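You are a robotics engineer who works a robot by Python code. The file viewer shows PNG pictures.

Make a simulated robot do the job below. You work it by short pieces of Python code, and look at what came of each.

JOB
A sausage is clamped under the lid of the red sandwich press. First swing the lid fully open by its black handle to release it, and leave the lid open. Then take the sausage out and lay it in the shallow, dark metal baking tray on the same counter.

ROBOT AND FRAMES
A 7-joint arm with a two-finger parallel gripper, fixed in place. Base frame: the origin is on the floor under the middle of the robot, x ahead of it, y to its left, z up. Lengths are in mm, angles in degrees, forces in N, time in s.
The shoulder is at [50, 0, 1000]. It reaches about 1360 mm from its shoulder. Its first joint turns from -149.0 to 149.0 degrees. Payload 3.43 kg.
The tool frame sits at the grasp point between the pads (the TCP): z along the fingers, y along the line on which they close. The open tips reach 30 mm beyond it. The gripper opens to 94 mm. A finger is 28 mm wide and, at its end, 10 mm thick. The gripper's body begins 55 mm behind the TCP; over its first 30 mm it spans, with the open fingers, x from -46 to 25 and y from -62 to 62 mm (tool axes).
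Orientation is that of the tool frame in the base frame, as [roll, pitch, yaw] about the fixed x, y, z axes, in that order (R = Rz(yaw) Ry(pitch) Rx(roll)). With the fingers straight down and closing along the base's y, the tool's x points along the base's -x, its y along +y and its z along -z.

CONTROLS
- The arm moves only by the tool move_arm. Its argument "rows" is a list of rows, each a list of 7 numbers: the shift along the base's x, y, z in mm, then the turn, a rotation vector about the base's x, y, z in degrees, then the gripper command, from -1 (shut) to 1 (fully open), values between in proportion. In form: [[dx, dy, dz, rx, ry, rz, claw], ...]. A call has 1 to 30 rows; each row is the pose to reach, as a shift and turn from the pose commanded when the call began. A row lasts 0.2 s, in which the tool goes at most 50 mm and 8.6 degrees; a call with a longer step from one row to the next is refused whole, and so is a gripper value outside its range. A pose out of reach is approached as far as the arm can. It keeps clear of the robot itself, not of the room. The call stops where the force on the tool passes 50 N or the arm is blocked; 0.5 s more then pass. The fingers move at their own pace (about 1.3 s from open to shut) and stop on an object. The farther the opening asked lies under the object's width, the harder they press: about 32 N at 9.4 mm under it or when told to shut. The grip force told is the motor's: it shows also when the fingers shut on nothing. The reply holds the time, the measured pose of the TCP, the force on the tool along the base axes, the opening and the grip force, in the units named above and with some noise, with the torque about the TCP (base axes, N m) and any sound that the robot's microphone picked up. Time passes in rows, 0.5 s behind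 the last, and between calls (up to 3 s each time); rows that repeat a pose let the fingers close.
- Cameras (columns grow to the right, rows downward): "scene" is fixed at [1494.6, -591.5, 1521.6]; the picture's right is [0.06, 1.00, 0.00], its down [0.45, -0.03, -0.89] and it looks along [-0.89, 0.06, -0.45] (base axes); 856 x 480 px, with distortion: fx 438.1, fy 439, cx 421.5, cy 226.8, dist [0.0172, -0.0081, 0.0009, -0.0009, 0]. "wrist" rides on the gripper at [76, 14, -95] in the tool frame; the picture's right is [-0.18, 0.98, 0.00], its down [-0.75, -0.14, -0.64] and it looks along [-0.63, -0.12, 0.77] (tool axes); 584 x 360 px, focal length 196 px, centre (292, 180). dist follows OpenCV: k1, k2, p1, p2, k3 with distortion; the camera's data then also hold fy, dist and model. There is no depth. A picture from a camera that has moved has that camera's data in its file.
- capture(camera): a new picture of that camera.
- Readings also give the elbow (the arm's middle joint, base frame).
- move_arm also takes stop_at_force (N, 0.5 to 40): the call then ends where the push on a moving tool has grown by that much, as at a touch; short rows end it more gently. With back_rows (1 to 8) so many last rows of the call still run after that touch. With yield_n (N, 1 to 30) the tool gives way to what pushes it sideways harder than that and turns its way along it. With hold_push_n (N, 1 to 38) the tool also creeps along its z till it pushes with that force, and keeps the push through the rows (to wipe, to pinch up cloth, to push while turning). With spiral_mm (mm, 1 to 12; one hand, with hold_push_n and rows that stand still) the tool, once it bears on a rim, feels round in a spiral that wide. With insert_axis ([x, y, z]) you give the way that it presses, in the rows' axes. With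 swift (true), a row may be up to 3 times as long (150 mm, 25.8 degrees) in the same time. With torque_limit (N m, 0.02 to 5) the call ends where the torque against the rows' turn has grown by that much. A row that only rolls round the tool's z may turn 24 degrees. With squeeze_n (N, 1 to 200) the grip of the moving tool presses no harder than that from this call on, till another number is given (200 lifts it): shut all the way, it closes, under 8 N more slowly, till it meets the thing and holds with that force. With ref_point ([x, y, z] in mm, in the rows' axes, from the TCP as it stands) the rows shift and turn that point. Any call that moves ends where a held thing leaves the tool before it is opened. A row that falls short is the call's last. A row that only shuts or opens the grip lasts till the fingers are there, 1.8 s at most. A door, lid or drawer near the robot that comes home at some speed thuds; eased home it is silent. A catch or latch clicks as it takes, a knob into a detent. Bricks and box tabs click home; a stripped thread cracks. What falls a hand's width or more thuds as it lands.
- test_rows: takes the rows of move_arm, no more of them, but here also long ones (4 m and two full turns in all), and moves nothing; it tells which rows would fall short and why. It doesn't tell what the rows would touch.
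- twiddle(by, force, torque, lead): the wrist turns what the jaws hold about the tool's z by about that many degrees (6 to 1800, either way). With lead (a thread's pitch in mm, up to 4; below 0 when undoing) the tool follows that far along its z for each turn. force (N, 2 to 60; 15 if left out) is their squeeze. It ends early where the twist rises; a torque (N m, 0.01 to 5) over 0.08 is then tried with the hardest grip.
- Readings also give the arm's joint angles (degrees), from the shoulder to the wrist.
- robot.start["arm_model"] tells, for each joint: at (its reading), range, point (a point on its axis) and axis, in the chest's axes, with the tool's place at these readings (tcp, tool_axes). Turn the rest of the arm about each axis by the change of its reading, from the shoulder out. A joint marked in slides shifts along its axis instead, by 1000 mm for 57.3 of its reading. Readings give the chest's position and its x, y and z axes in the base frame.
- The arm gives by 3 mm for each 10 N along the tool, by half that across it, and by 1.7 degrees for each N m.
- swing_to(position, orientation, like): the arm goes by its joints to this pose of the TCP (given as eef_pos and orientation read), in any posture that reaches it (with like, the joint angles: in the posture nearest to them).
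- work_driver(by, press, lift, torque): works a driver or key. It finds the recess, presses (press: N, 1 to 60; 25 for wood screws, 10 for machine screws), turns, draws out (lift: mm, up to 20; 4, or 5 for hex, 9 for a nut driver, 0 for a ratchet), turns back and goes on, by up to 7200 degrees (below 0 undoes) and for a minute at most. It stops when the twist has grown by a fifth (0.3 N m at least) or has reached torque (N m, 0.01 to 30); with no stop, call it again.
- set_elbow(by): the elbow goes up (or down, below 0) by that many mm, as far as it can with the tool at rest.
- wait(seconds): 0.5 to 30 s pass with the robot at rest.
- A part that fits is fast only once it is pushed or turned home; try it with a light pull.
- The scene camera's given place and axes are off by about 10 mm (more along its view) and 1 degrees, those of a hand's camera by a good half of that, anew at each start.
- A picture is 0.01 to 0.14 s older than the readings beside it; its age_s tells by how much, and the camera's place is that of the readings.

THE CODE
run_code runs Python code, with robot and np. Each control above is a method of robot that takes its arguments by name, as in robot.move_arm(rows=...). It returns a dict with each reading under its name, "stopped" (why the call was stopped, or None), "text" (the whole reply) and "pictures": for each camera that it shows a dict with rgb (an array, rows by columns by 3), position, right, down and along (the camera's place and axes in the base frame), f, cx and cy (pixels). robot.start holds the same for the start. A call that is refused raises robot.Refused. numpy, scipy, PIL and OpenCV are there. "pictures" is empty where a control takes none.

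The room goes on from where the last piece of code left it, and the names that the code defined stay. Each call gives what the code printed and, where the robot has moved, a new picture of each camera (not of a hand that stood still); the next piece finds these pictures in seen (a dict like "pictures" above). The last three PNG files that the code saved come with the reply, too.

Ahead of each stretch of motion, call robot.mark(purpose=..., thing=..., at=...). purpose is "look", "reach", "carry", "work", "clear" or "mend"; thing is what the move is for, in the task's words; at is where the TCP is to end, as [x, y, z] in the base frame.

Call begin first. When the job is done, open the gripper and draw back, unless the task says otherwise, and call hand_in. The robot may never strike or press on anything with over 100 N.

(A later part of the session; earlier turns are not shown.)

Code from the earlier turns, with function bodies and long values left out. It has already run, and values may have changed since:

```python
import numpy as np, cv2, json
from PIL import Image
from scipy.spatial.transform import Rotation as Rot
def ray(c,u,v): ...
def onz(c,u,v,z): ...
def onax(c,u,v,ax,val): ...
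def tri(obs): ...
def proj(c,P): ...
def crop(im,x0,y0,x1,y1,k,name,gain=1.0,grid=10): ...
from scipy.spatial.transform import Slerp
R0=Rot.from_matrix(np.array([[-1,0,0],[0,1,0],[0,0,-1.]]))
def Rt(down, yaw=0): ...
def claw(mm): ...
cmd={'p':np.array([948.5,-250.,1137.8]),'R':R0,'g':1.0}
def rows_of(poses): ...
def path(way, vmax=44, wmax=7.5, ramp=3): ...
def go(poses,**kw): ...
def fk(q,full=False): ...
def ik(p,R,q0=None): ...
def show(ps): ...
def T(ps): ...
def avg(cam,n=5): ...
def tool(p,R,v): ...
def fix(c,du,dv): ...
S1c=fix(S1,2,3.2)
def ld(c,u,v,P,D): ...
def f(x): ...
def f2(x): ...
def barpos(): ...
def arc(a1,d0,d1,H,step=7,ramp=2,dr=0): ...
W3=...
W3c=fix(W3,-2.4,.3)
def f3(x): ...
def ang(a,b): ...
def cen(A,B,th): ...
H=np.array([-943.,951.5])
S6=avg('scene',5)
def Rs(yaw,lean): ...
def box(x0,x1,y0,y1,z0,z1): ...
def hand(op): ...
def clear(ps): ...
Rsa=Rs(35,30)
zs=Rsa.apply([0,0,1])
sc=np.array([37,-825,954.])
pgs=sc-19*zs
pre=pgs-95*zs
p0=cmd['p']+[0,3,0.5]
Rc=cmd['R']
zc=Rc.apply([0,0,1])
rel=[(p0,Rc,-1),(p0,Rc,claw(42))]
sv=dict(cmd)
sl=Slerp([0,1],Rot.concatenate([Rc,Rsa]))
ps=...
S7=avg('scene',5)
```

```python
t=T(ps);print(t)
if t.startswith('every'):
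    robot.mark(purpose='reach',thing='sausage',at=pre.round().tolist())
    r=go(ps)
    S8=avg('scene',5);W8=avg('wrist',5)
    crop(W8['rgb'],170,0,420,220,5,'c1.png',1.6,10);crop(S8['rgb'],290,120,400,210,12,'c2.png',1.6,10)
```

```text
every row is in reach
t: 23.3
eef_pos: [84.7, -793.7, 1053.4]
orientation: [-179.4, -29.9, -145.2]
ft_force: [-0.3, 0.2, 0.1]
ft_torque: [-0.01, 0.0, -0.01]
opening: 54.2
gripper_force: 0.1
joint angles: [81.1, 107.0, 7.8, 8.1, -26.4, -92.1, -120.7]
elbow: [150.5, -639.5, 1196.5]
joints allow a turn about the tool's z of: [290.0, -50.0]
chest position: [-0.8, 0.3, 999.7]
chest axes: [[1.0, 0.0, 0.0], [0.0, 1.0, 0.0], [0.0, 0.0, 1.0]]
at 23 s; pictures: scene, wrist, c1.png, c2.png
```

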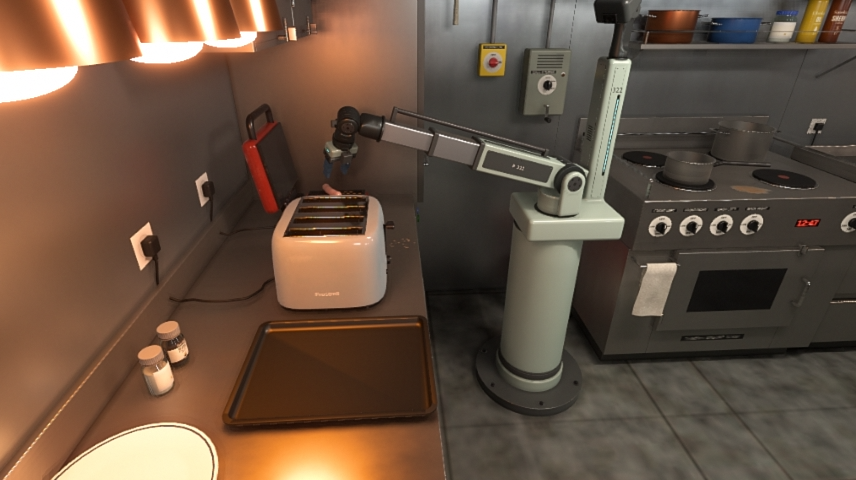

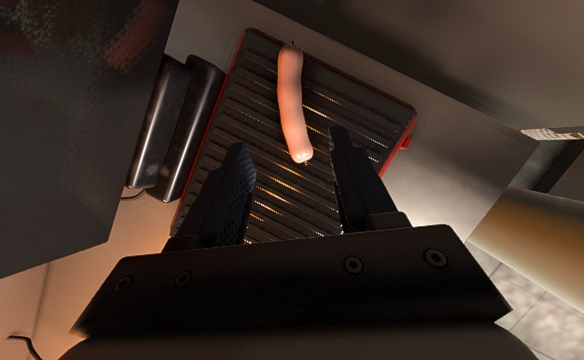

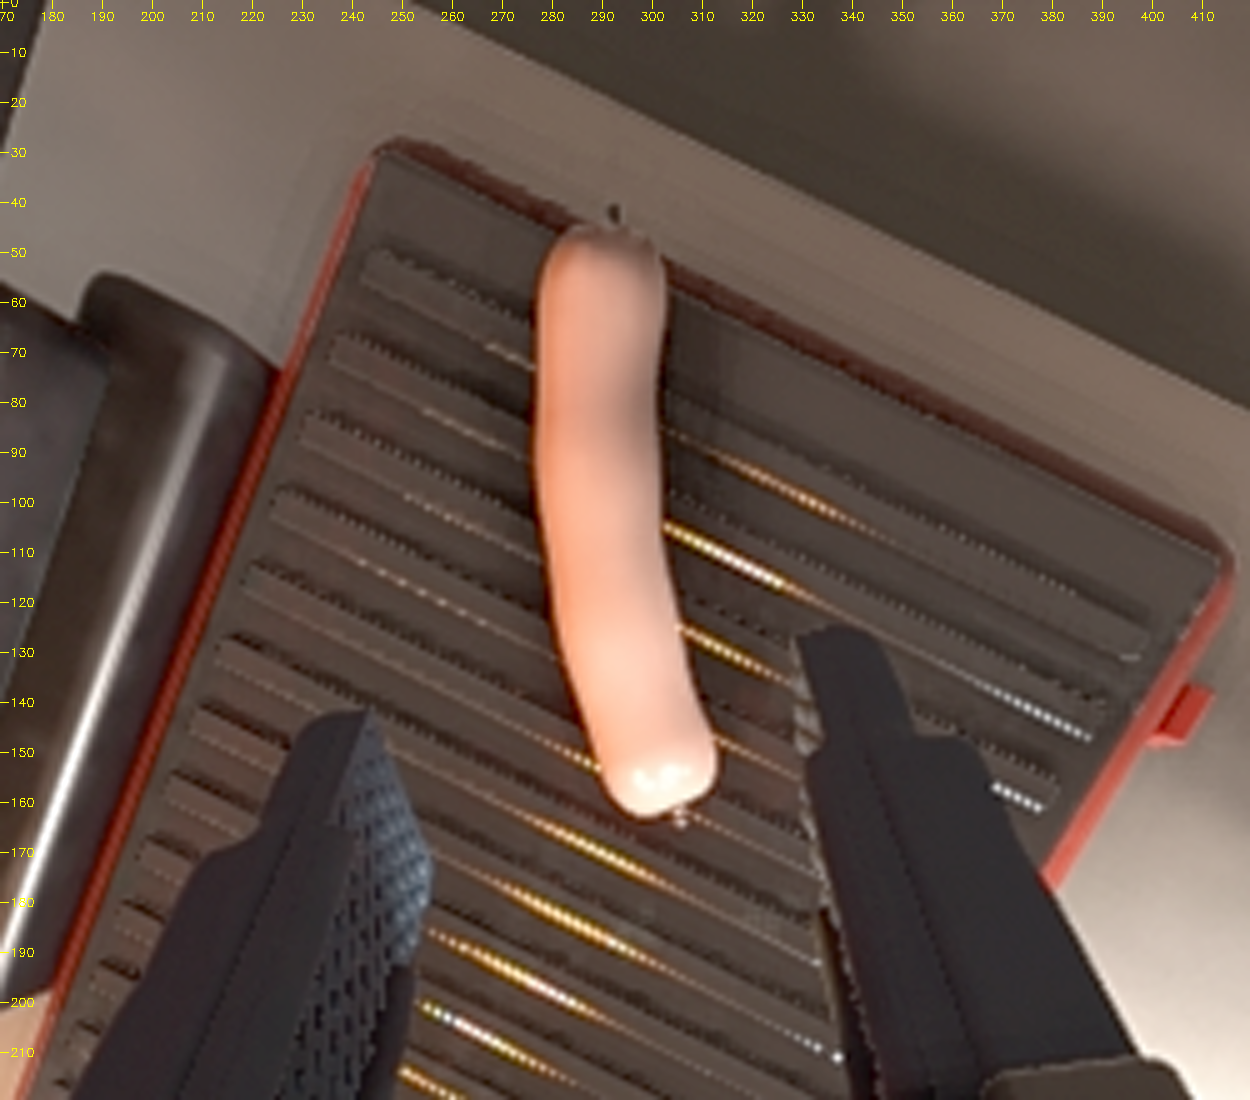

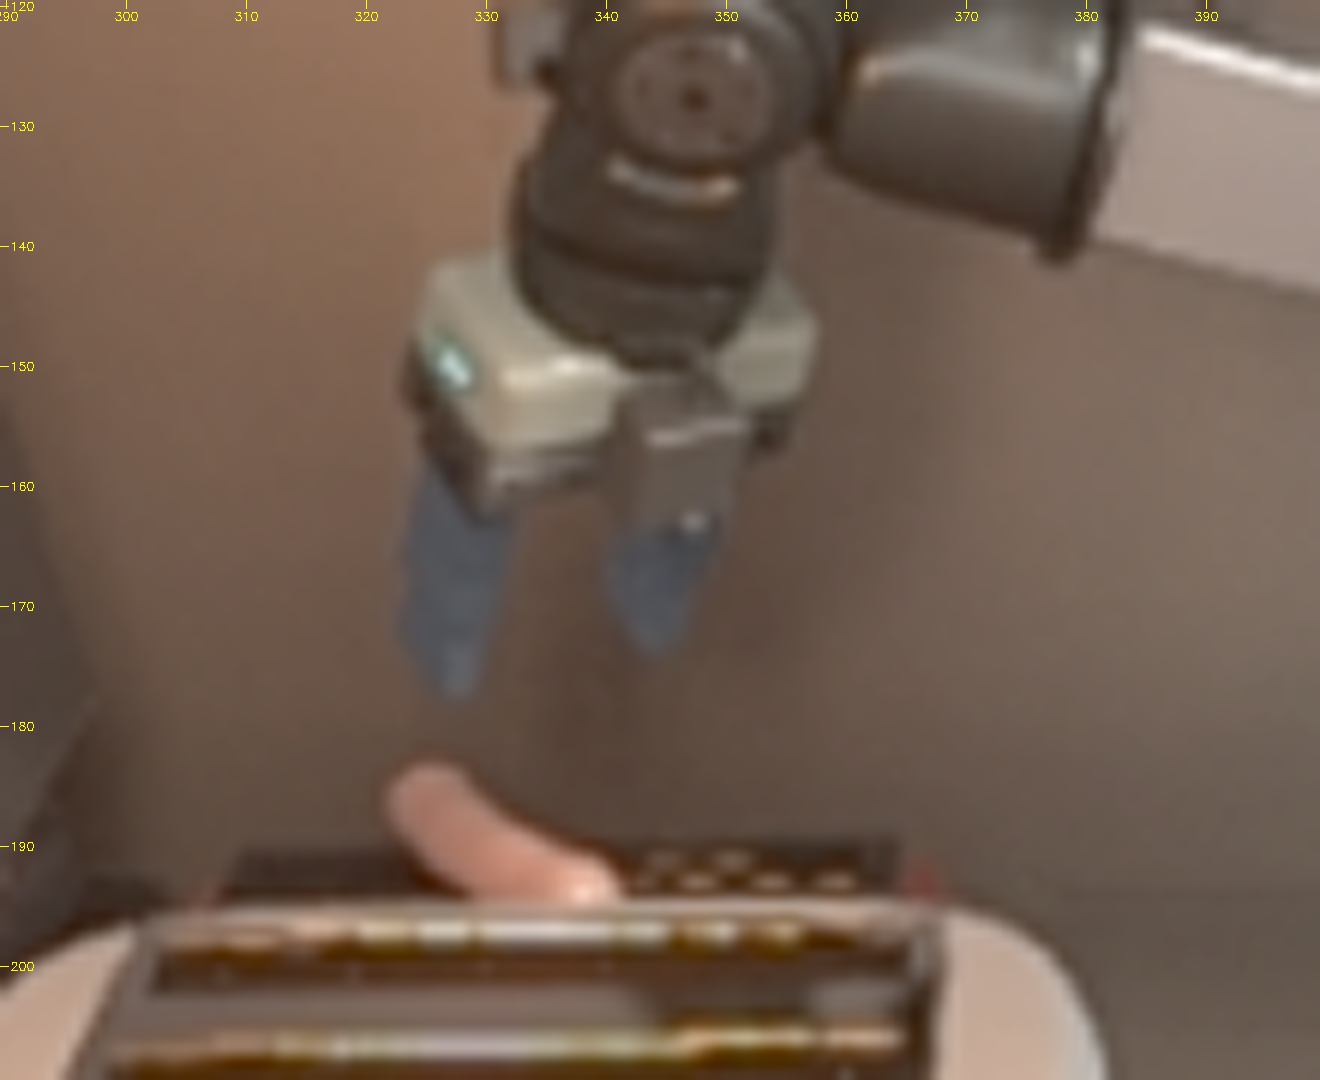

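```python
W8c=fix(W8,-2.4,.3);p8=np.array(r['eef_pos']);R8=Rot.from_euler('xyz',r['orientation'],degrees=True)
print('tips scene',proj(S1c,[tool(p8,R8,[-14,y,30]) for y in(-33,33)]))
print('far end',tri([(S1c,325.5,186.6),(W8c,290,57)]))
print('near end',tri([(S1c,337.7,193.8),(W8c,300.5,151),(W3c,360.5,10)]))
print('near knot',tri([(W8c,305.6,163),(W3c,371,16.5)]))
print('plate corners',tri([(S1c,309.5,190.3),(W8c,247,29.5)]),tri([(S1c,364,189.2),(W8c,414,111)]))
for z in(950,955,960):
    c=np.array([onz(W8c,u,v,z) for u,v in[(290,57),(289,80),(289.7,102),(294,127),(300.5,151)]]);print(z,c[:,:2].tolist())
    print(' width',np.linalg.norm(onz(W8c,277.3,103,z)-onz(W8c,302,101,z)))
for z in(885,895):print('wall',z,[onz(W8c,u,v,z) for u,v in[(260,4),(340,43),(419,80),(519,131)]],onz(S1c,400,194,z),'edge',onz(W8c,500,197,z),onz(W8c,535,147,z))
crop(W3['rgb'],300,0,490,180,6,'c1.png',1.8,10)
```

```text
tips scene [[327.37 179.11]
 [344.9  175.09]]
far end (array([  -9.18, -850.28,  952.55]), [0.016233934910853825, 0.016233934910950674])
near end (array([  71.43, -796.29,  954.08]), [1.9301294484690608, 1.3297801364233524, 2.632952002294124])
near knot (array([  80.65, -785.65,  944.8 ]), [2.1099273799283966, 2.1099273799283833])
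plate corners (array([ -19.99, -910.99,  935.54]), [0.029725539866214644, 0.02972553986604632]) (array([ -19.71, -709.47,  937.35]), [4.721541321764989, 4.721541321764979])
950 [[-9.987525782050703, -850.933375510346], [10.682870693072964, -842.0391668926972], [30.47446794158202, -831.5399829403774], [52.18829423948182, -815.5756874578574], [72.68711996935319, -797.2032281868389]]
 width 27.206283230896386
955 [[-8.400430944744109, -849.6142697853494], [11.810419143649376, -840.9177981311877], [31.1620075604886, -830.6520331195597], [52.393089832201206, -815.0426575010353], [72.43618355384956, -797.0786566397771]]
 width 26.601430335589686
960 [[-6.8133361074375, -848.2951640603528], [12.937967594225789, -839.7964293696782], [31.84954717939518, -829.7640832987421], [52.5978854249206, -814.5096275442132], [72.18524713834593, -796.9540850927153]]
 width 25.99657744028289
wall 885 [array([ -71.47, -932.12,  885.  ]), array([ -72.71, -815.15,  885.  ]), array([ -75.5 , -700.64,  885.  ]), array([ -74.7 , -552.82,  885.  ])] [ -88.69 -581.86  885.  ] edge [   9.12 -519.67  885.  ] [ -66.35 -522.79  885.  ]
wall 895 [array([ -66.89, -927.27,  895.  ]), array([ -68.08, -814.34,  895.  ]), array([ -70.78, -703.77,  895.  ]), array([ -70.01, -561.06,  895.  ])] [ -63.82 -582.01  895.  ] edge [  10.92 -529.05  895.  ] [ -61.95 -532.06  895.  ]
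at 23 s; pictures: c1.png
```

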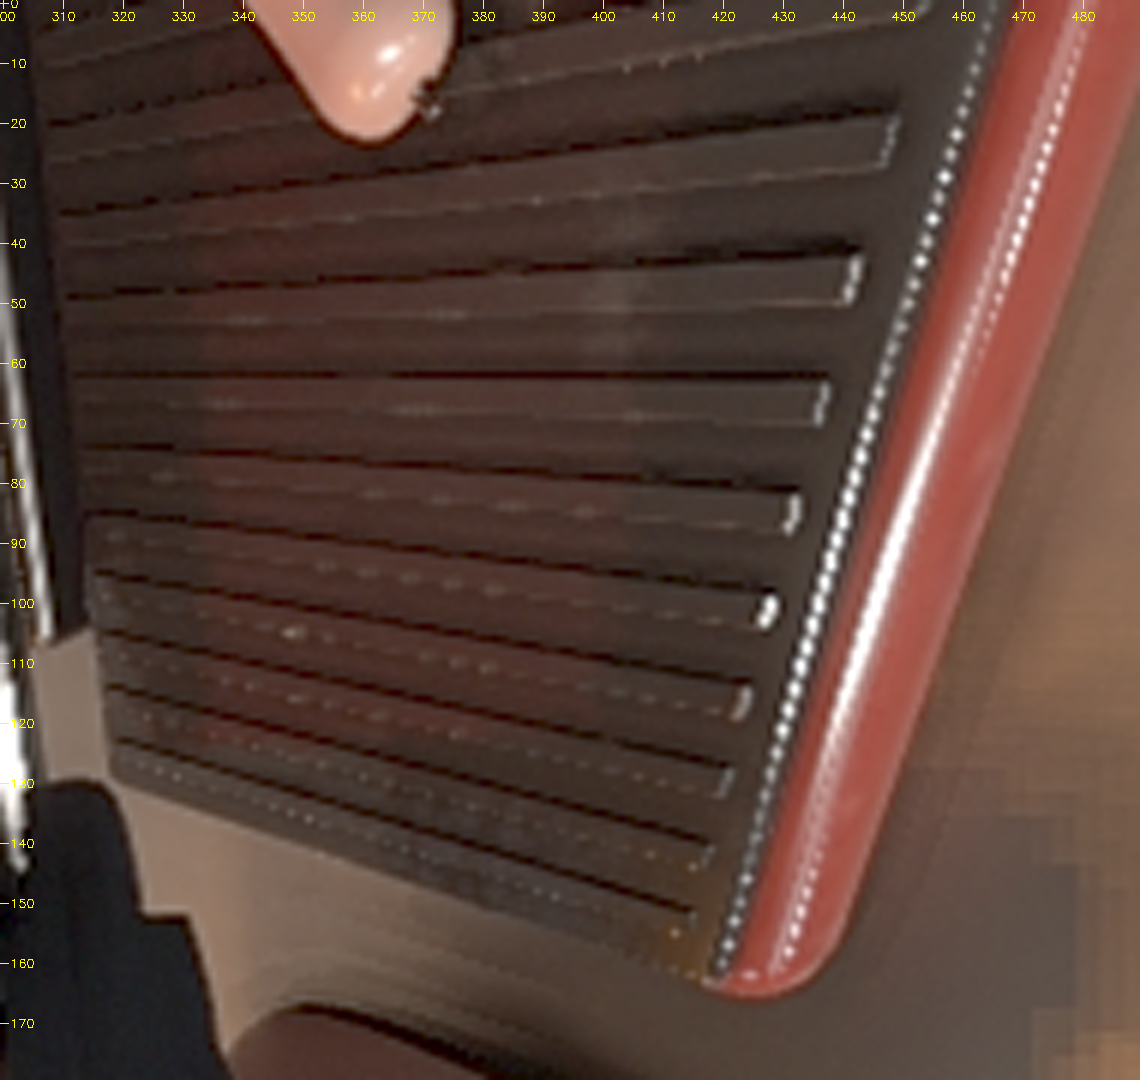

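```python
Rsa=Rs(32,21);pgs=np.array([38.5,-825.3,975.]);zs=Rsa.apply([0,0,1])
ps=path([(pgs-36*zs+[2,1,0],Rs(32.5,23),claw(52)),(pgs,Rsa,claw(52))],vmax=20,ramp=2)
clear(ps);t=T(ps);print(t)
if t.startswith('every'):
    robot.mark(purpose='reach',thing='sausage',at=pgs.round().tolist())
    r=go(ps)
    W9=avg('wrist',3);crop(W9['rgb'],190,40,400,250,5,'c1.png',1.6,10)
    W9c=fix(W9,-2.4,.3);print(proj(W9c,[[-9.2,-850.3,952.5],[31,-831,952.5],[72.5,-797.1,952.5]]))
```

```text
1 [  80. -796. 1048.] minx 22 minz 1015 lid 107 cab 160 toaster 184
2 [  71. -802. 1038.] minx 11 minz 1005 lid 99 cab 166 toaster 192
3 [  61. -810. 1025.] minx -2 minz 992 lid 90 cab 177 toaster 203
4 [  53. -817. 1011.] minx -14 minz 978 lid 81 cab 189 toaster 213
5 [  46. -821.  995.] minx -23 minz 962 lid 74 cab 204 toaster 217
6 [  41. -824.  982.] minx -29 minz 949 lid 69 cab 217 toaster 218
7 [  38. -825.  975.] minx -32 minz 942 lid 67 cab 223 toaster 219
every row is in reach
t: 25.2
eef_pos: [39.1, -826.8, 977.0]
orientation: [-179.4, -20.8, -148.2]
ft_force: [-0.3, 0.4, 0.8]
ft_torque: [-0.02, 0.0, -0.01]
opening: 52.3
gripper_force: 0.0
joint angles: [86.5, 101.7, 8.6, 8.9, -18.0, -90.9, -120.4]
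elbow: [89.6, -688.3, 1141.0]
joints allow a turn about the tool's z of: [290.0, -50.0]
chest position: [-0.8, 0.3, 999.7]
chest axes: [[1.0, 0.0, 0.0], [0.0, 1.0, 0.0], [0.0, 0.0, 1.0]]
[[287.2   86.95]
 [291.25 154.14]
 [310.54 216.78]]
at 25 s; pictures: scene, wrist, c1.png
```

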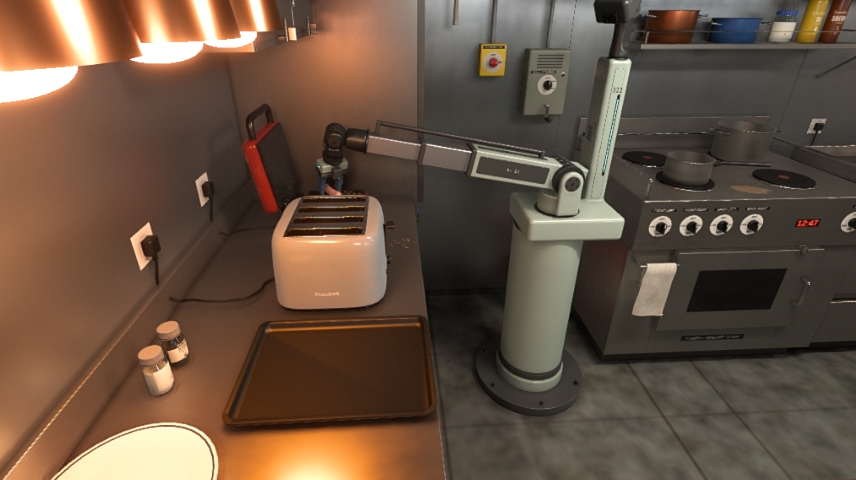

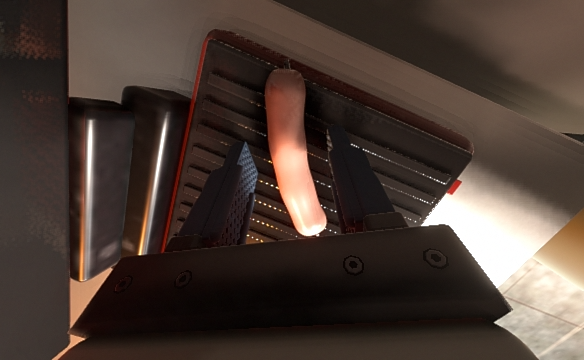

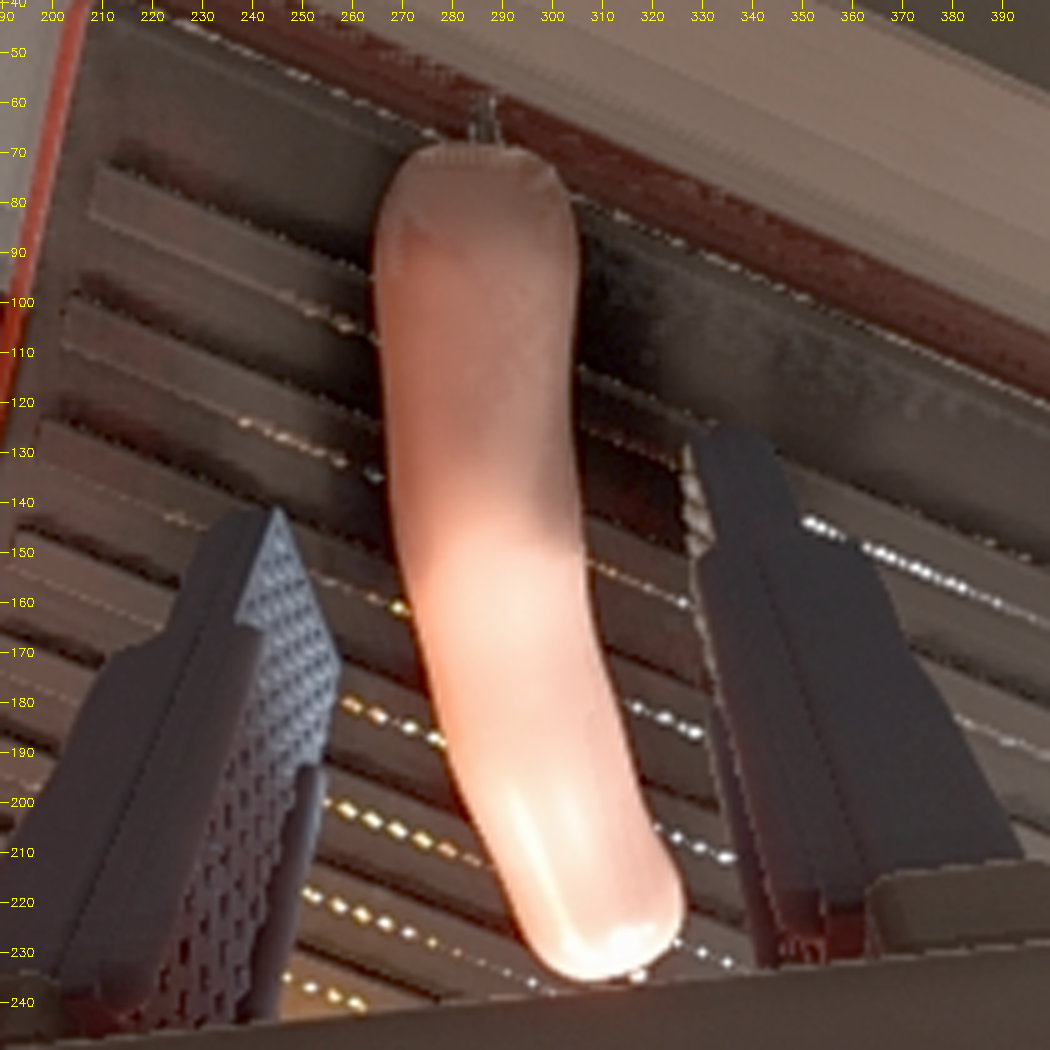

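```python
print(tri([(W8c,292.3,41),(W9c,286.5,59.5)]),tri([(W8c,305.6,163),(W9c,317,234.5)]),tri([(W8c,305.6,163),(W9c,317,234.5),(W3c,371,16.5)]))
print('rib',tri([(W8c,245,50),(W9c,210,73)]),tri([(W8c,238,66.5),(W9c,204.5,98.5)]))
for z in(948,952,956):print(z,np.linalg.norm(onz(W8c,277.3,103,z)-onz(W8c,302,101,z)),np.linalg.norm(onz(W9c,270.3,155,z)-onz(W9c,306.3,151,z)),onz(W9c,288.3,153,z))
print('tray',[onz(S1c,u,v,905) for u,v in [(434,412),(224,424),(262,322),(426,316)]],[onz(S1c,u,v,895) for u,v in [(337,367)]])
print('toaster',[onz(S1c,u,v,895) for u,v in [(290,309),(365,307)]],[onax(S1c,u,v,0,640) for u,v in [(283,236),(365,234)]])
print('lamps',[[onax(S1c,u,v,1,y) for u,v in[(20,85),(165,52),(228,40)]] for y in(-800,-900)])
```

```text
(array([ -24.57, -856.39,  949.  ]), [0.8142887500987371, 0.8142887500990318]) (array([  81.89, -786.64,  958.06]), [0.6804535625340967, 0.680453562533908]) (array([  81.88, -784.57,  951.36]), [1.3534421199690811, 3.931019074861389, 4.652021929107015])
rib (array([   2.14, -902.13,  945.08]), [1.7068168320549268, 1.7068168320546977]) (array([  20.  , -904.09,  941.34]), [1.3025064418805619, 1.3025064418804235])
948 27.448224389019064 27.38507597813406 [  32.05 -833.29  948.  ]
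952 26.964342072773704 26.630146247516866 [  31.17 -833.29  952.  ]
956 26.480459756528347 25.87521651689986 [  30.29 -833.3   956.  ]
tray [array([ 960.87, -539.32,  905.  ]), array([ 962.17, -889.64,  905.  ]), array([ 695.84, -897.96,  905.  ]), array([ 698.26, -535.03,  905.  ])] [array([ 833.5 , -719.28,  895.  ])]
toaster [array([ 638.62, -850.35,  895.  ]), array([ 642.36, -675.48,  895.  ])] [array([ 640.  , -839.63, 1087.61]), array([ 640.  , -664.52, 1086.63])]
lamps [[array([1224.91, -800.  , 1483.98]), array([1048.53, -800.  , 1487.16]), array([ 876.3 , -800.  , 1487.73])], [array([1095.56, -900.  , 1465.94]), array([ 834.59, -900.  , 1470.65]), array([ 579.76, -900.  , 1471.48])]]
at 25 s; pictures: none, as the robot has not moved
```

```python
pc=cmd['p']+[0.3,-0.4,-1.5]
robot.mark(purpose='reach',thing='sausage',at=pc.round().tolist())
r=go([(pc,cmd['R'],-1)],squeeze_n=11)
W10=avg('wrist',3);crop(W10['rgb'],190,40,400,250,5,'c1.png',1.6,10)
Rp=Rs(78,21);pp=np.array([830,-707,985.])
ps=path([(cmd['p']+[12,7,62],Rs(32,21),-1),([150,-785,1130],Rs(37,21),-1),([330,-745,1180],Rs(48,21),-1),([620,-712,1182],Rs(66,21),-1),([790,-706,1110],Rs(76,21),-1),(pp,Rp,-1)],vmax=43,ramp=3)
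print(len(ps));clear([(p,R,claw(27)) for p,R,g in ps]);print(T(ps));show(ps[::4]+ps[-1:])
```

```text
t: 26.4
eef_pos: [40.0, -827.3, 975.4]
orientation: [-179.4, -21.0, -148.3]
ft_force: [0.0, 0.5, 0.2]
ft_torque: [-0.01, 0.0, -0.01]
opening: 37.2
gripper_force: 0.1
joint angles: [86.4, 101.6, 8.6, 8.9, -18.0, -90.8, -120.3]
elbow: [95.7, -689.0, 1139.7]
joints allow a turn about the tool's z of: [290.0, -50.0]
chest position: [-0.8, 0.3, 999.7]
chest axes: [[1.0, 0.0, 0.0], [0.0, 1.0, 0.0], [0.0, 0.0, 1.0]]
27
1 [  40. -825.  985.] minx -31 minz 952 lid 74 cab 213 toaster 221
2 [  44. -822. 1009.] minx -27 minz 976 lid 80 cab 190 toaster 226
3 [  54. -817. 1042.] minx -17 minz 1009 lid 91 cab 156 toaster 224
4 [  76. -809. 1076.] minx 5 minz 1043 lid 106 cab 122 toaster 212
5 [ 106. -799. 1103.] minx 35 minz 1070 lid 122 cab 95 toaster 190
6 [ 140. -788. 1125.] minx 69 minz 1092 lid 137 cab 74 toaster 164
7 [ 176. -778. 1142.] minx 106 minz 1109 lid 151 cab 59 toaster 139
8 [ 214. -768. 1156.] minx 144 minz 1123 lid 164 cab 53 toaster 120
9 [ 253. -760. 1166.] minx 184 minz 1133 lid 175 cab 53 toaster 108
10 [ 293. -752. 1174.] minx 225 minz 1141 lid 184 cab 58 toaster 79
11 [ 334. -744. 1180.] minx 266 minz 1147 lid 192 cab 65 toaster 54
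12 [ 374. -738. 1185.] minx 308 minz 1152 lid 200 cab 74 toaster 52
13 [ 415. -732. 1189.] minx 350 minz 1156 lid 206 cab 82 toaster 56
14 [ 456. -726. 1191.] minx 392 minz 1158 lid 212 cab 90 toaster 58
15 [ 498. -722. 1192.] minx 435 minz 1159 lid 217 cab 97 toaster 59
16 [ 539. -718. 1190.] minx 477 minz 1157 lid 221 cab 104 toaster 57
17 [ 580. -715. 1187.] minx 516 minz 1154 lid 225 cab 111 toaster 54
18 [ 621. -712. 1182.] minx 556 minz 1149 lid 227 cab 117 toaster 49
19 [ 662. -710. 1175.] minx 596 minz 1142 lid 228 cab 122 toaster 42
20 [ 702. -708. 1164.] minx 636 minz 1131 lid 225 cab 128 toaster 37
21 [ 741. -707. 1149.] minx 673 minz 1116 lid 222 cab 136 toaster 56
22 [ 775. -706. 1126.] minx 707 minz 1093 lid 217 cab 149 toaster 81
23 [ 801. -706. 1093.] minx 732 minz 1060 lid 212 cab 169 toaster 96
24 [ 816. -706. 1055.] minx 747 minz 1022 lid 205 cab 195 toaster 96
25 [ 824. -707. 1020.] minx 755 minz 987 lid 198 cab 222 toaster 96
26 [ 828. -707.  997.] minx 759 minz 964 lid 194 cab 241 toaster 99
27 [ 830. -707.  985.] minx 761 minz 952 lid 192 cab 251 toaster 101
every row is in reach
1 [  40.12 -824.67  985.25] [  86.29  102.31    8.79    8.79  -18.4   -91.89 -120.6 ]
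2 [ 105.78 -798.6  1103.01] [  81.41  110.72    9.13    9.13  -19.01 -100.38 -121.77]
3 [ 253.16 -759.65 1166.27] [  70.23  115.06    9.54    9.54  -19.91 -105.39 -120.59]
4 [ 415.17 -731.76 1189.08] [  58.82  115.5    10.68   10.68  -20.2  -106.21 -119.57]
5 [ 580.17 -714.59 1186.92] [  49.17  113.5    12.52   12.52  -19.91 -104.16 -119.34]
6 [ 740.8  -706.95 1148.81] [  41.87  109.33   14.72   14.72  -19.35  -99.78 -119.22]
7 [ 823.98 -706.55 1020.08] [  38.88  101.53   15.32   15.32  -18.73  -91.75 -118.57]
8 [ 830. -707.  985.] [  38.7    99.57   15.26   15.26  -18.67  -89.79 -118.25]
at 27 s; pictures: scene, wrist, c1.png
```

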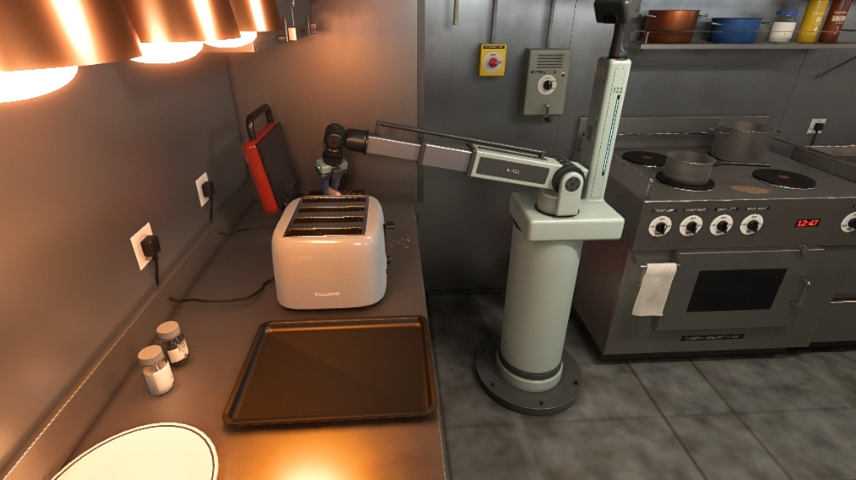

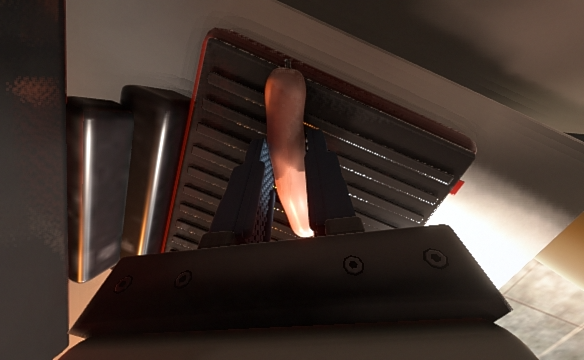

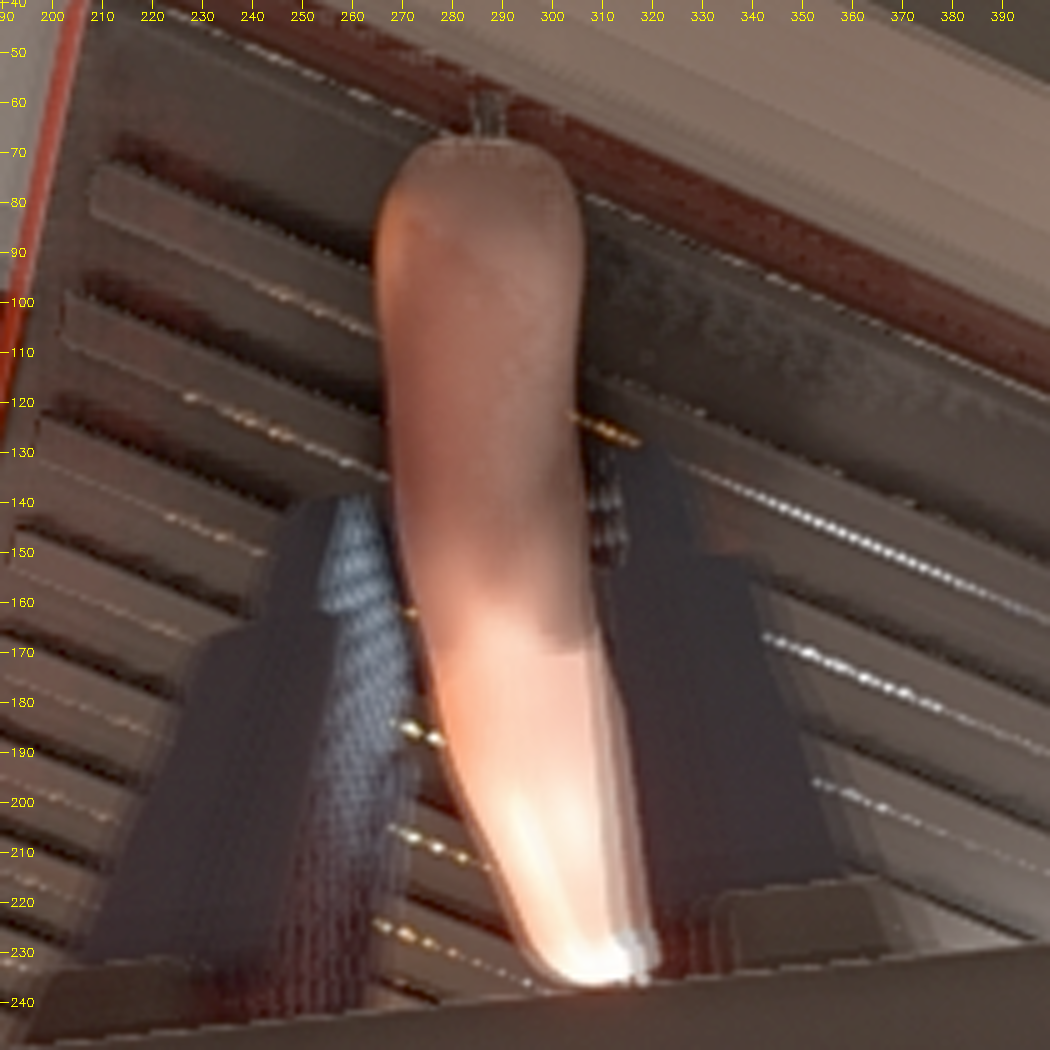

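```python
c=robot.capture(camera='wrist');print(c['text'])
if 20<c.get('opening',0)<31 and c.get('gripper_force',0)>7:
    robot.mark(purpose='carry',thing='sausage',at=pp.round().tolist())
    r=go(ps)
    S11=avg('scene',4);W11=avg('wrist',4)
    crop(S11['rgb'],210,230,450,440,6,'c2.png',1.4,10);crop(W11['rgb'],0,0,584,360,2.5,'c1.png',1.4,20)
```

```text
taken
at 27 s; pictures: none, as the robot has not moved
```

```python
c=robot.wait(seconds=0.5);print(c['text'])
if 20<c['opening']<31 and c['gripper_force']>7:
    robot.mark(purpose='carry',thing='sausage',at=pp.round().tolist())
    r=go(ps)
    S11=avg('scene',4);W11=avg('wrist',4)
    crop(S11['rgb'],210,230,450,440,6,'c2.png',1.4,10);crop(W11['rgb'],0,0,584,360,2.5,'c1.png',1.4,20)
```

```text
t: 27.6
eef_pos: [40.0, -827.4, 975.4]
orientation: [-179.4, -20.9, -148.3]
ft_force: [1.0, 0.9, -0.7]
mean force: [-0.23, 0.03, 0.0]
ft_torque: [0.01, -0.03, 0.02]
opening: 24.9
gripper_force: 8.6
joint angles: [86.5, 101.6, 8.6, 8.9, -18.0, -90.8, -120.3]
elbow: [95.7, -689.0, 1139.7]
chest position: [-0.8, 0.3, 999.7]
chest axes: [[1.0, 0.0, 0.0], [0.0, 1.0, 0.0], [0.0, 0.0, 1.0]]
t: 33.6
eef_pos: [830.6, -708.0, 986.8]
orientation: [-179.5, -20.9, -102.1]
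ft_force: [0.4, -0.6, -0.4]
ft_torque: [-0.03, -0.04, 0.01]
opening: 24.6
gripper_force: 9.7
joint angles: [38.8, 99.7, 15.2, 15.4, -18.5, -89.6, -118.2]
elbow: [767.2, -575.4, 1155.5]
joints allow a turn about the tool's z of: [290.0, -50.0]
chest position: [-0.8, 0.3, 999.7]
chest axes: [[1.0, 0.0, 0.0], [0.0, 1.0, 0.0], [0.0, 0.0, 1.0]]
at 34 s; pictures: scene, wrist, c2.png, c1.png
```

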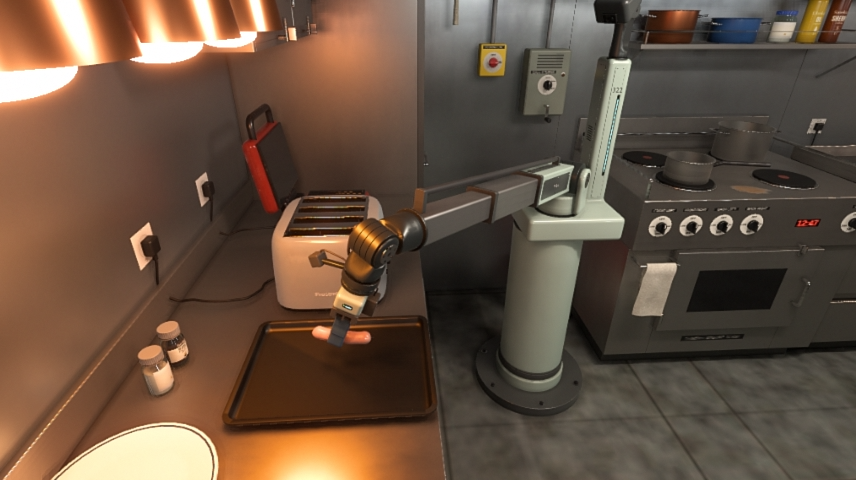

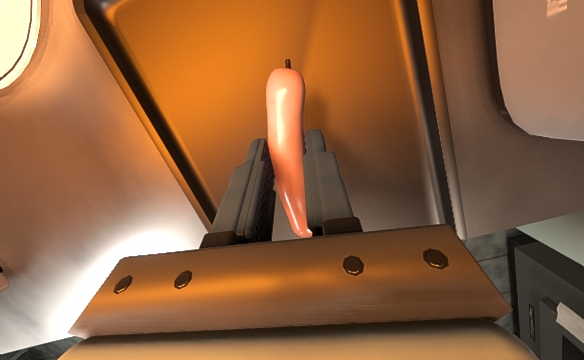

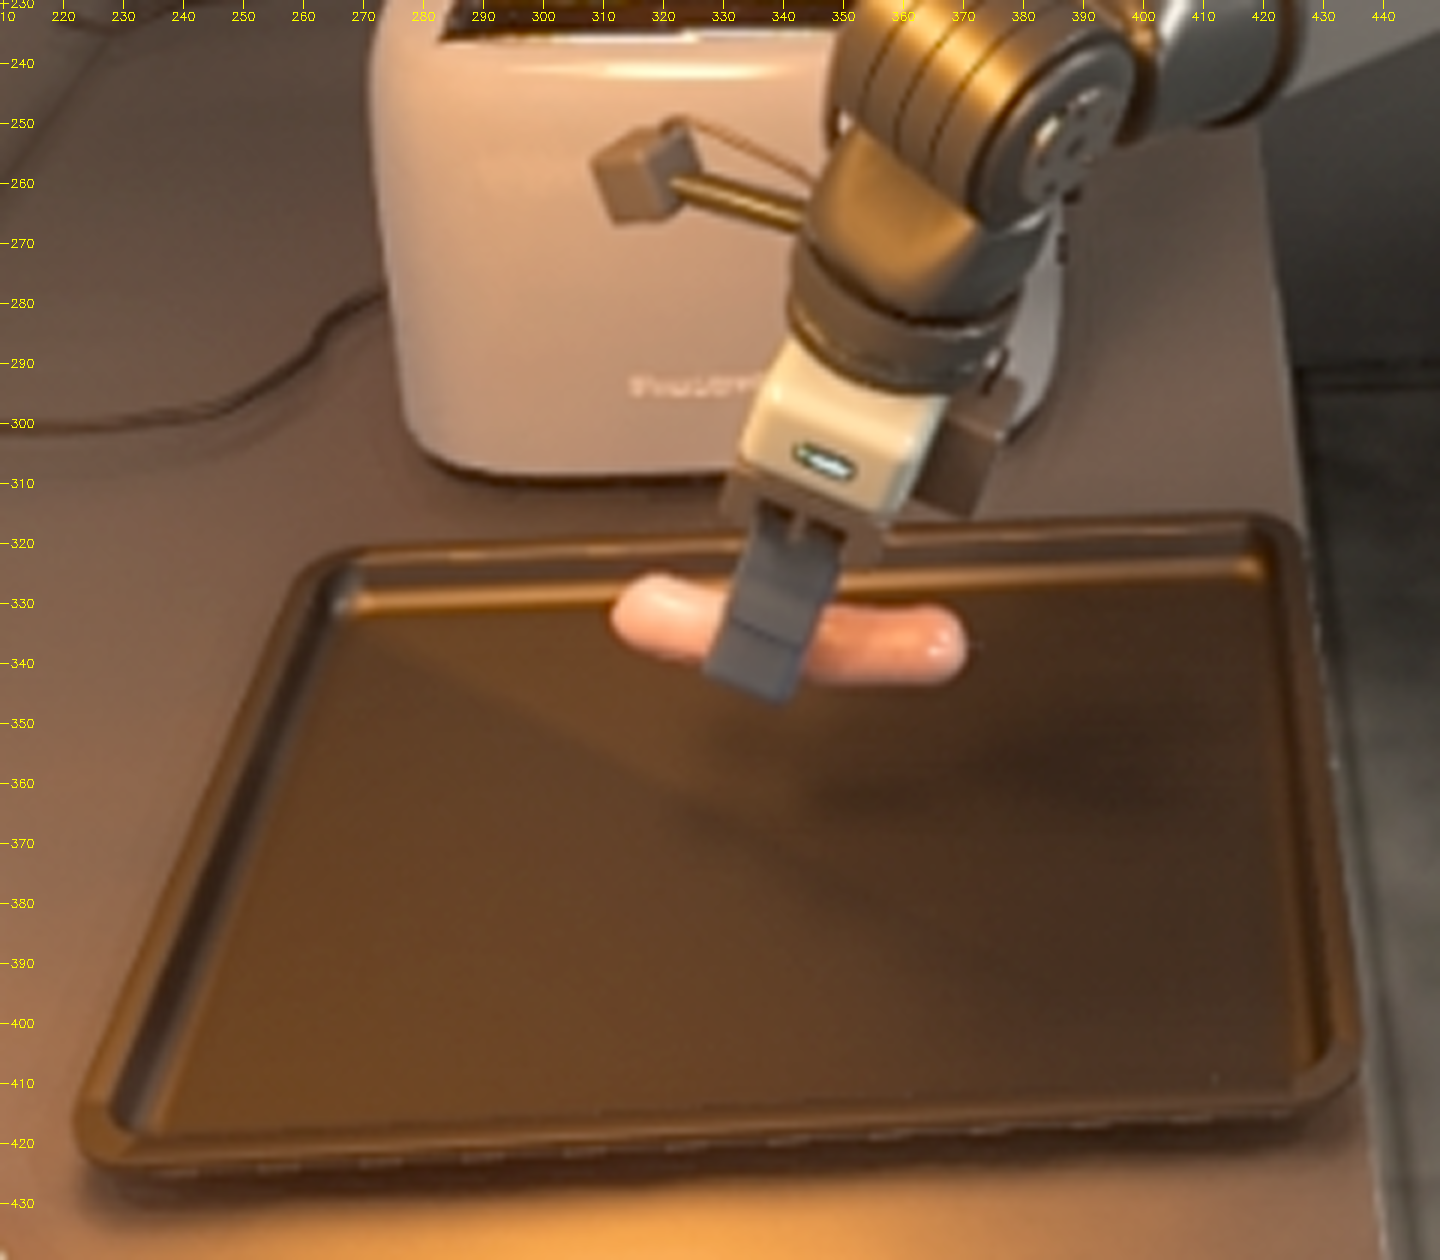

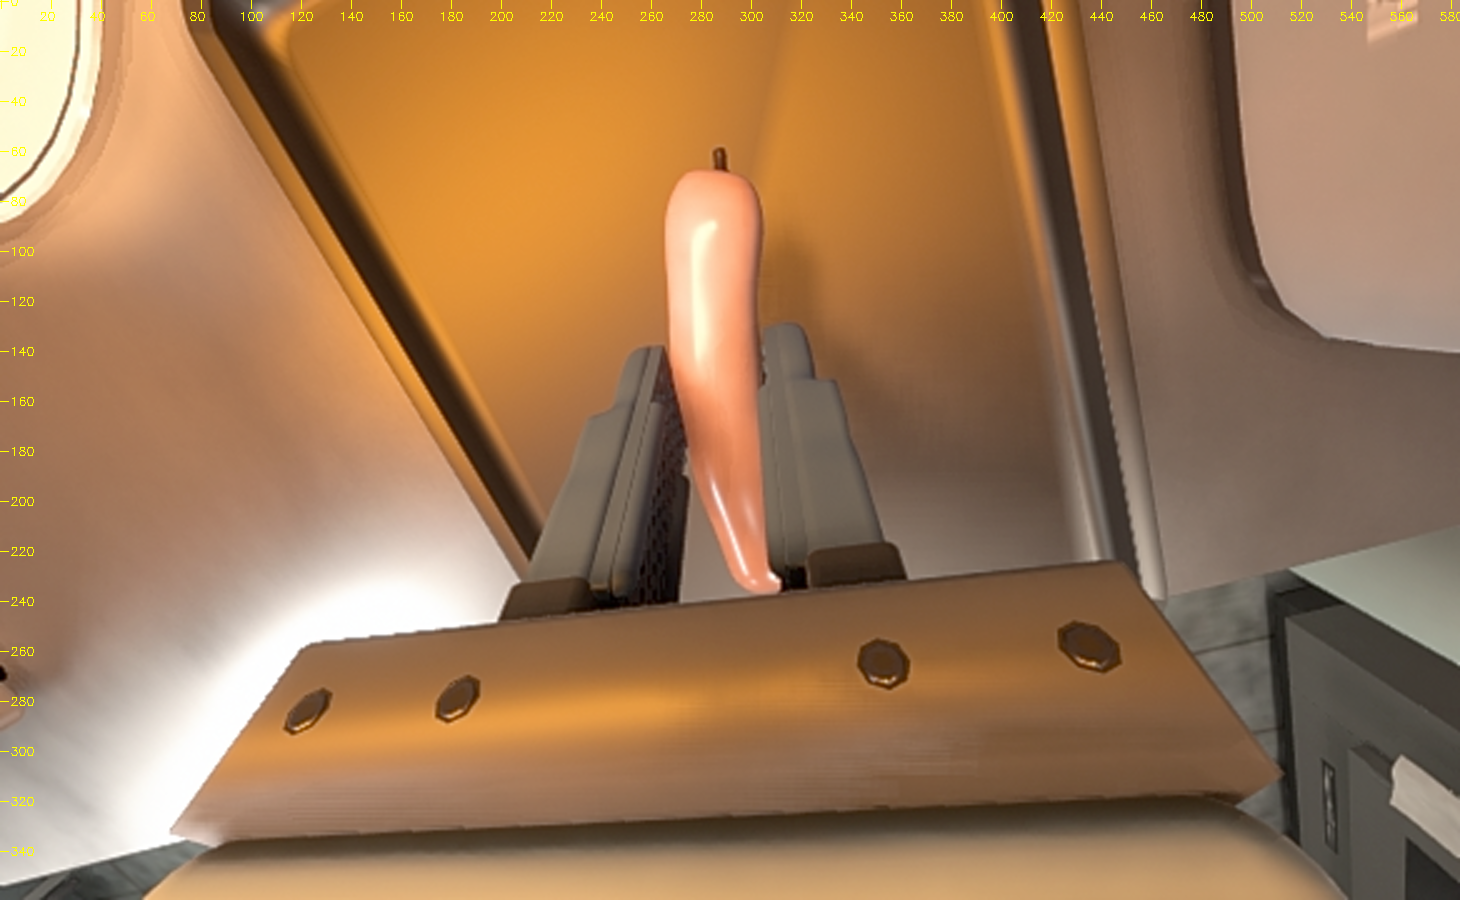

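```python
tgt=cmd['p']+[0,0,-72]
ps=[(cmd['p']+[0,0,-6*(i+1)],cmd['R'],-1) for i in range(12)]
robot.mark(purpose='carry',thing='sausage',at=[830,-707,929])
r=go(ps,stop_at_force=3)
S12=avg('scene',4);crop(S12['rgb'],280,300,400,400,10,'c2.png',1.4,10)
```

```text
t: 37.1
eef_pos: [830.0, -707.4, 921.1]
orientation: [-179.5, -20.9, -102.1]
ft_force: [-0.2, 0.1, -0.7]
ft_torque: [-0.01, -0.01, -0.03]
opening: 24.6
gripper_force: 9.0
joint angles: [38.8, 96.0, 14.9, 15.1, -18.5, -86.2, -117.1]
elbow: [765.7, -578.8, 1096.1]
joints allow a turn about the tool's z of: [290.0, -50.0]
chest position: [-0.8, 0.3, 999.7]
chest axes: [[1.0, 0.0, 0.0], [0.0, 1.0, 0.0], [0.0, 0.0, 1.0]]
stopped in row 12: the force on the tool changed by as much as was asked; the commanded pose now lies on the row's line, as far along as the tool got
at 37 s; pictures: scene, wrist, c2.png
```

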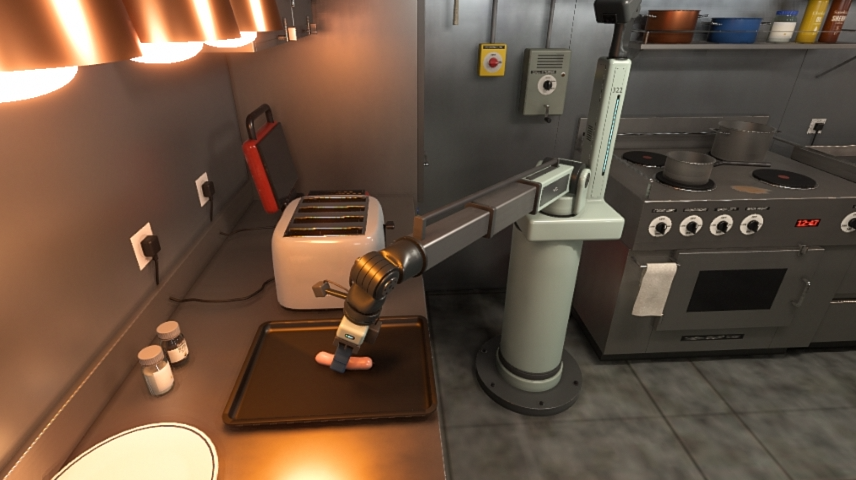

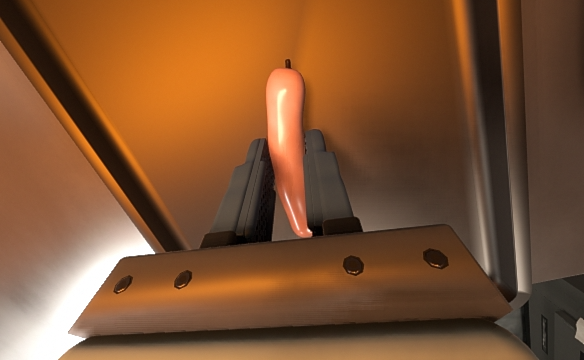

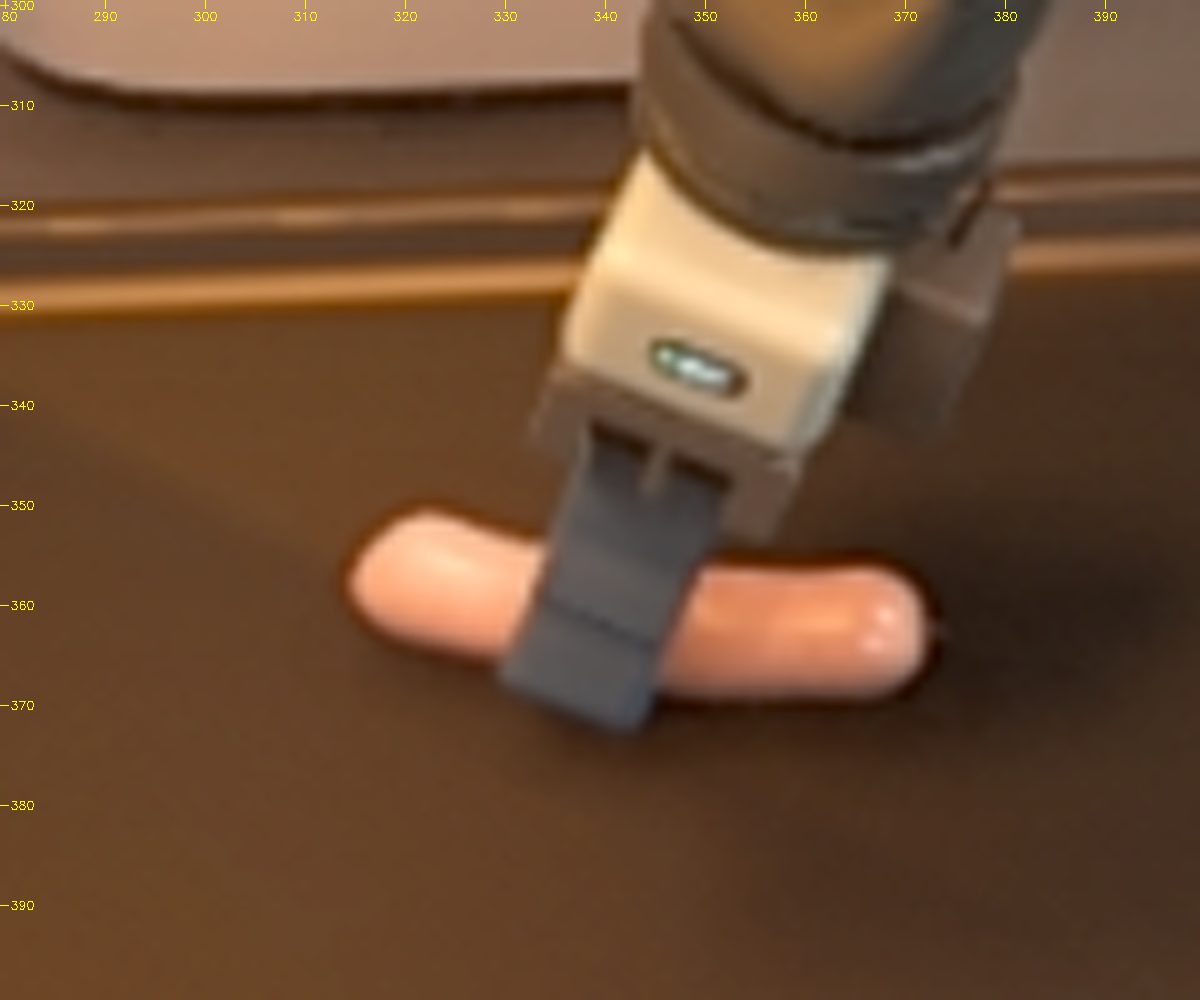

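```python
W12=avg('wrist',4);W11c=fix(W11,-2.4,.3);W12c=fix(W12,-2.4,.3)
def profile(c,z,y,xs):
    uv=proj(c,[[x,y,z] for x in xs]).astype(np.float32)
    return cv2.remap(c['rgb'],uv[None,:,0],uv[None,:,1],cv2.INTER_LINEAR)[0].astype(float)
def ortho(c,z):
    X,Y=np.meshgrid(np.arange(640,1010,1.),np.arange(-830,-620,1.));uv=proj(c,np.c_[X.ravel(),Y.ravel(),np.full(X.size,z)]).astype(np.float32)
    return cv2.remap(c['rgb'],uv[:,0].reshape(X.shape),uv[:,1].reshape(X.shape),cv2.INTER_LINEAR)[::-1]
ims=[np.vstack([ortho(W11c,z)[60:150],ortho(W12c,z)[60:150],np.zeros((6,370,3),np.uint8)]) for z in(875,885,900)]
Image.fromarray(cv2.resize(np.vstack(ims),None,fx=2.5,fy=2.5,interpolation=cv2.INTER_CUBIC)).save('c1.png')
```

```text
at 37 s; pictures: c1.png
```

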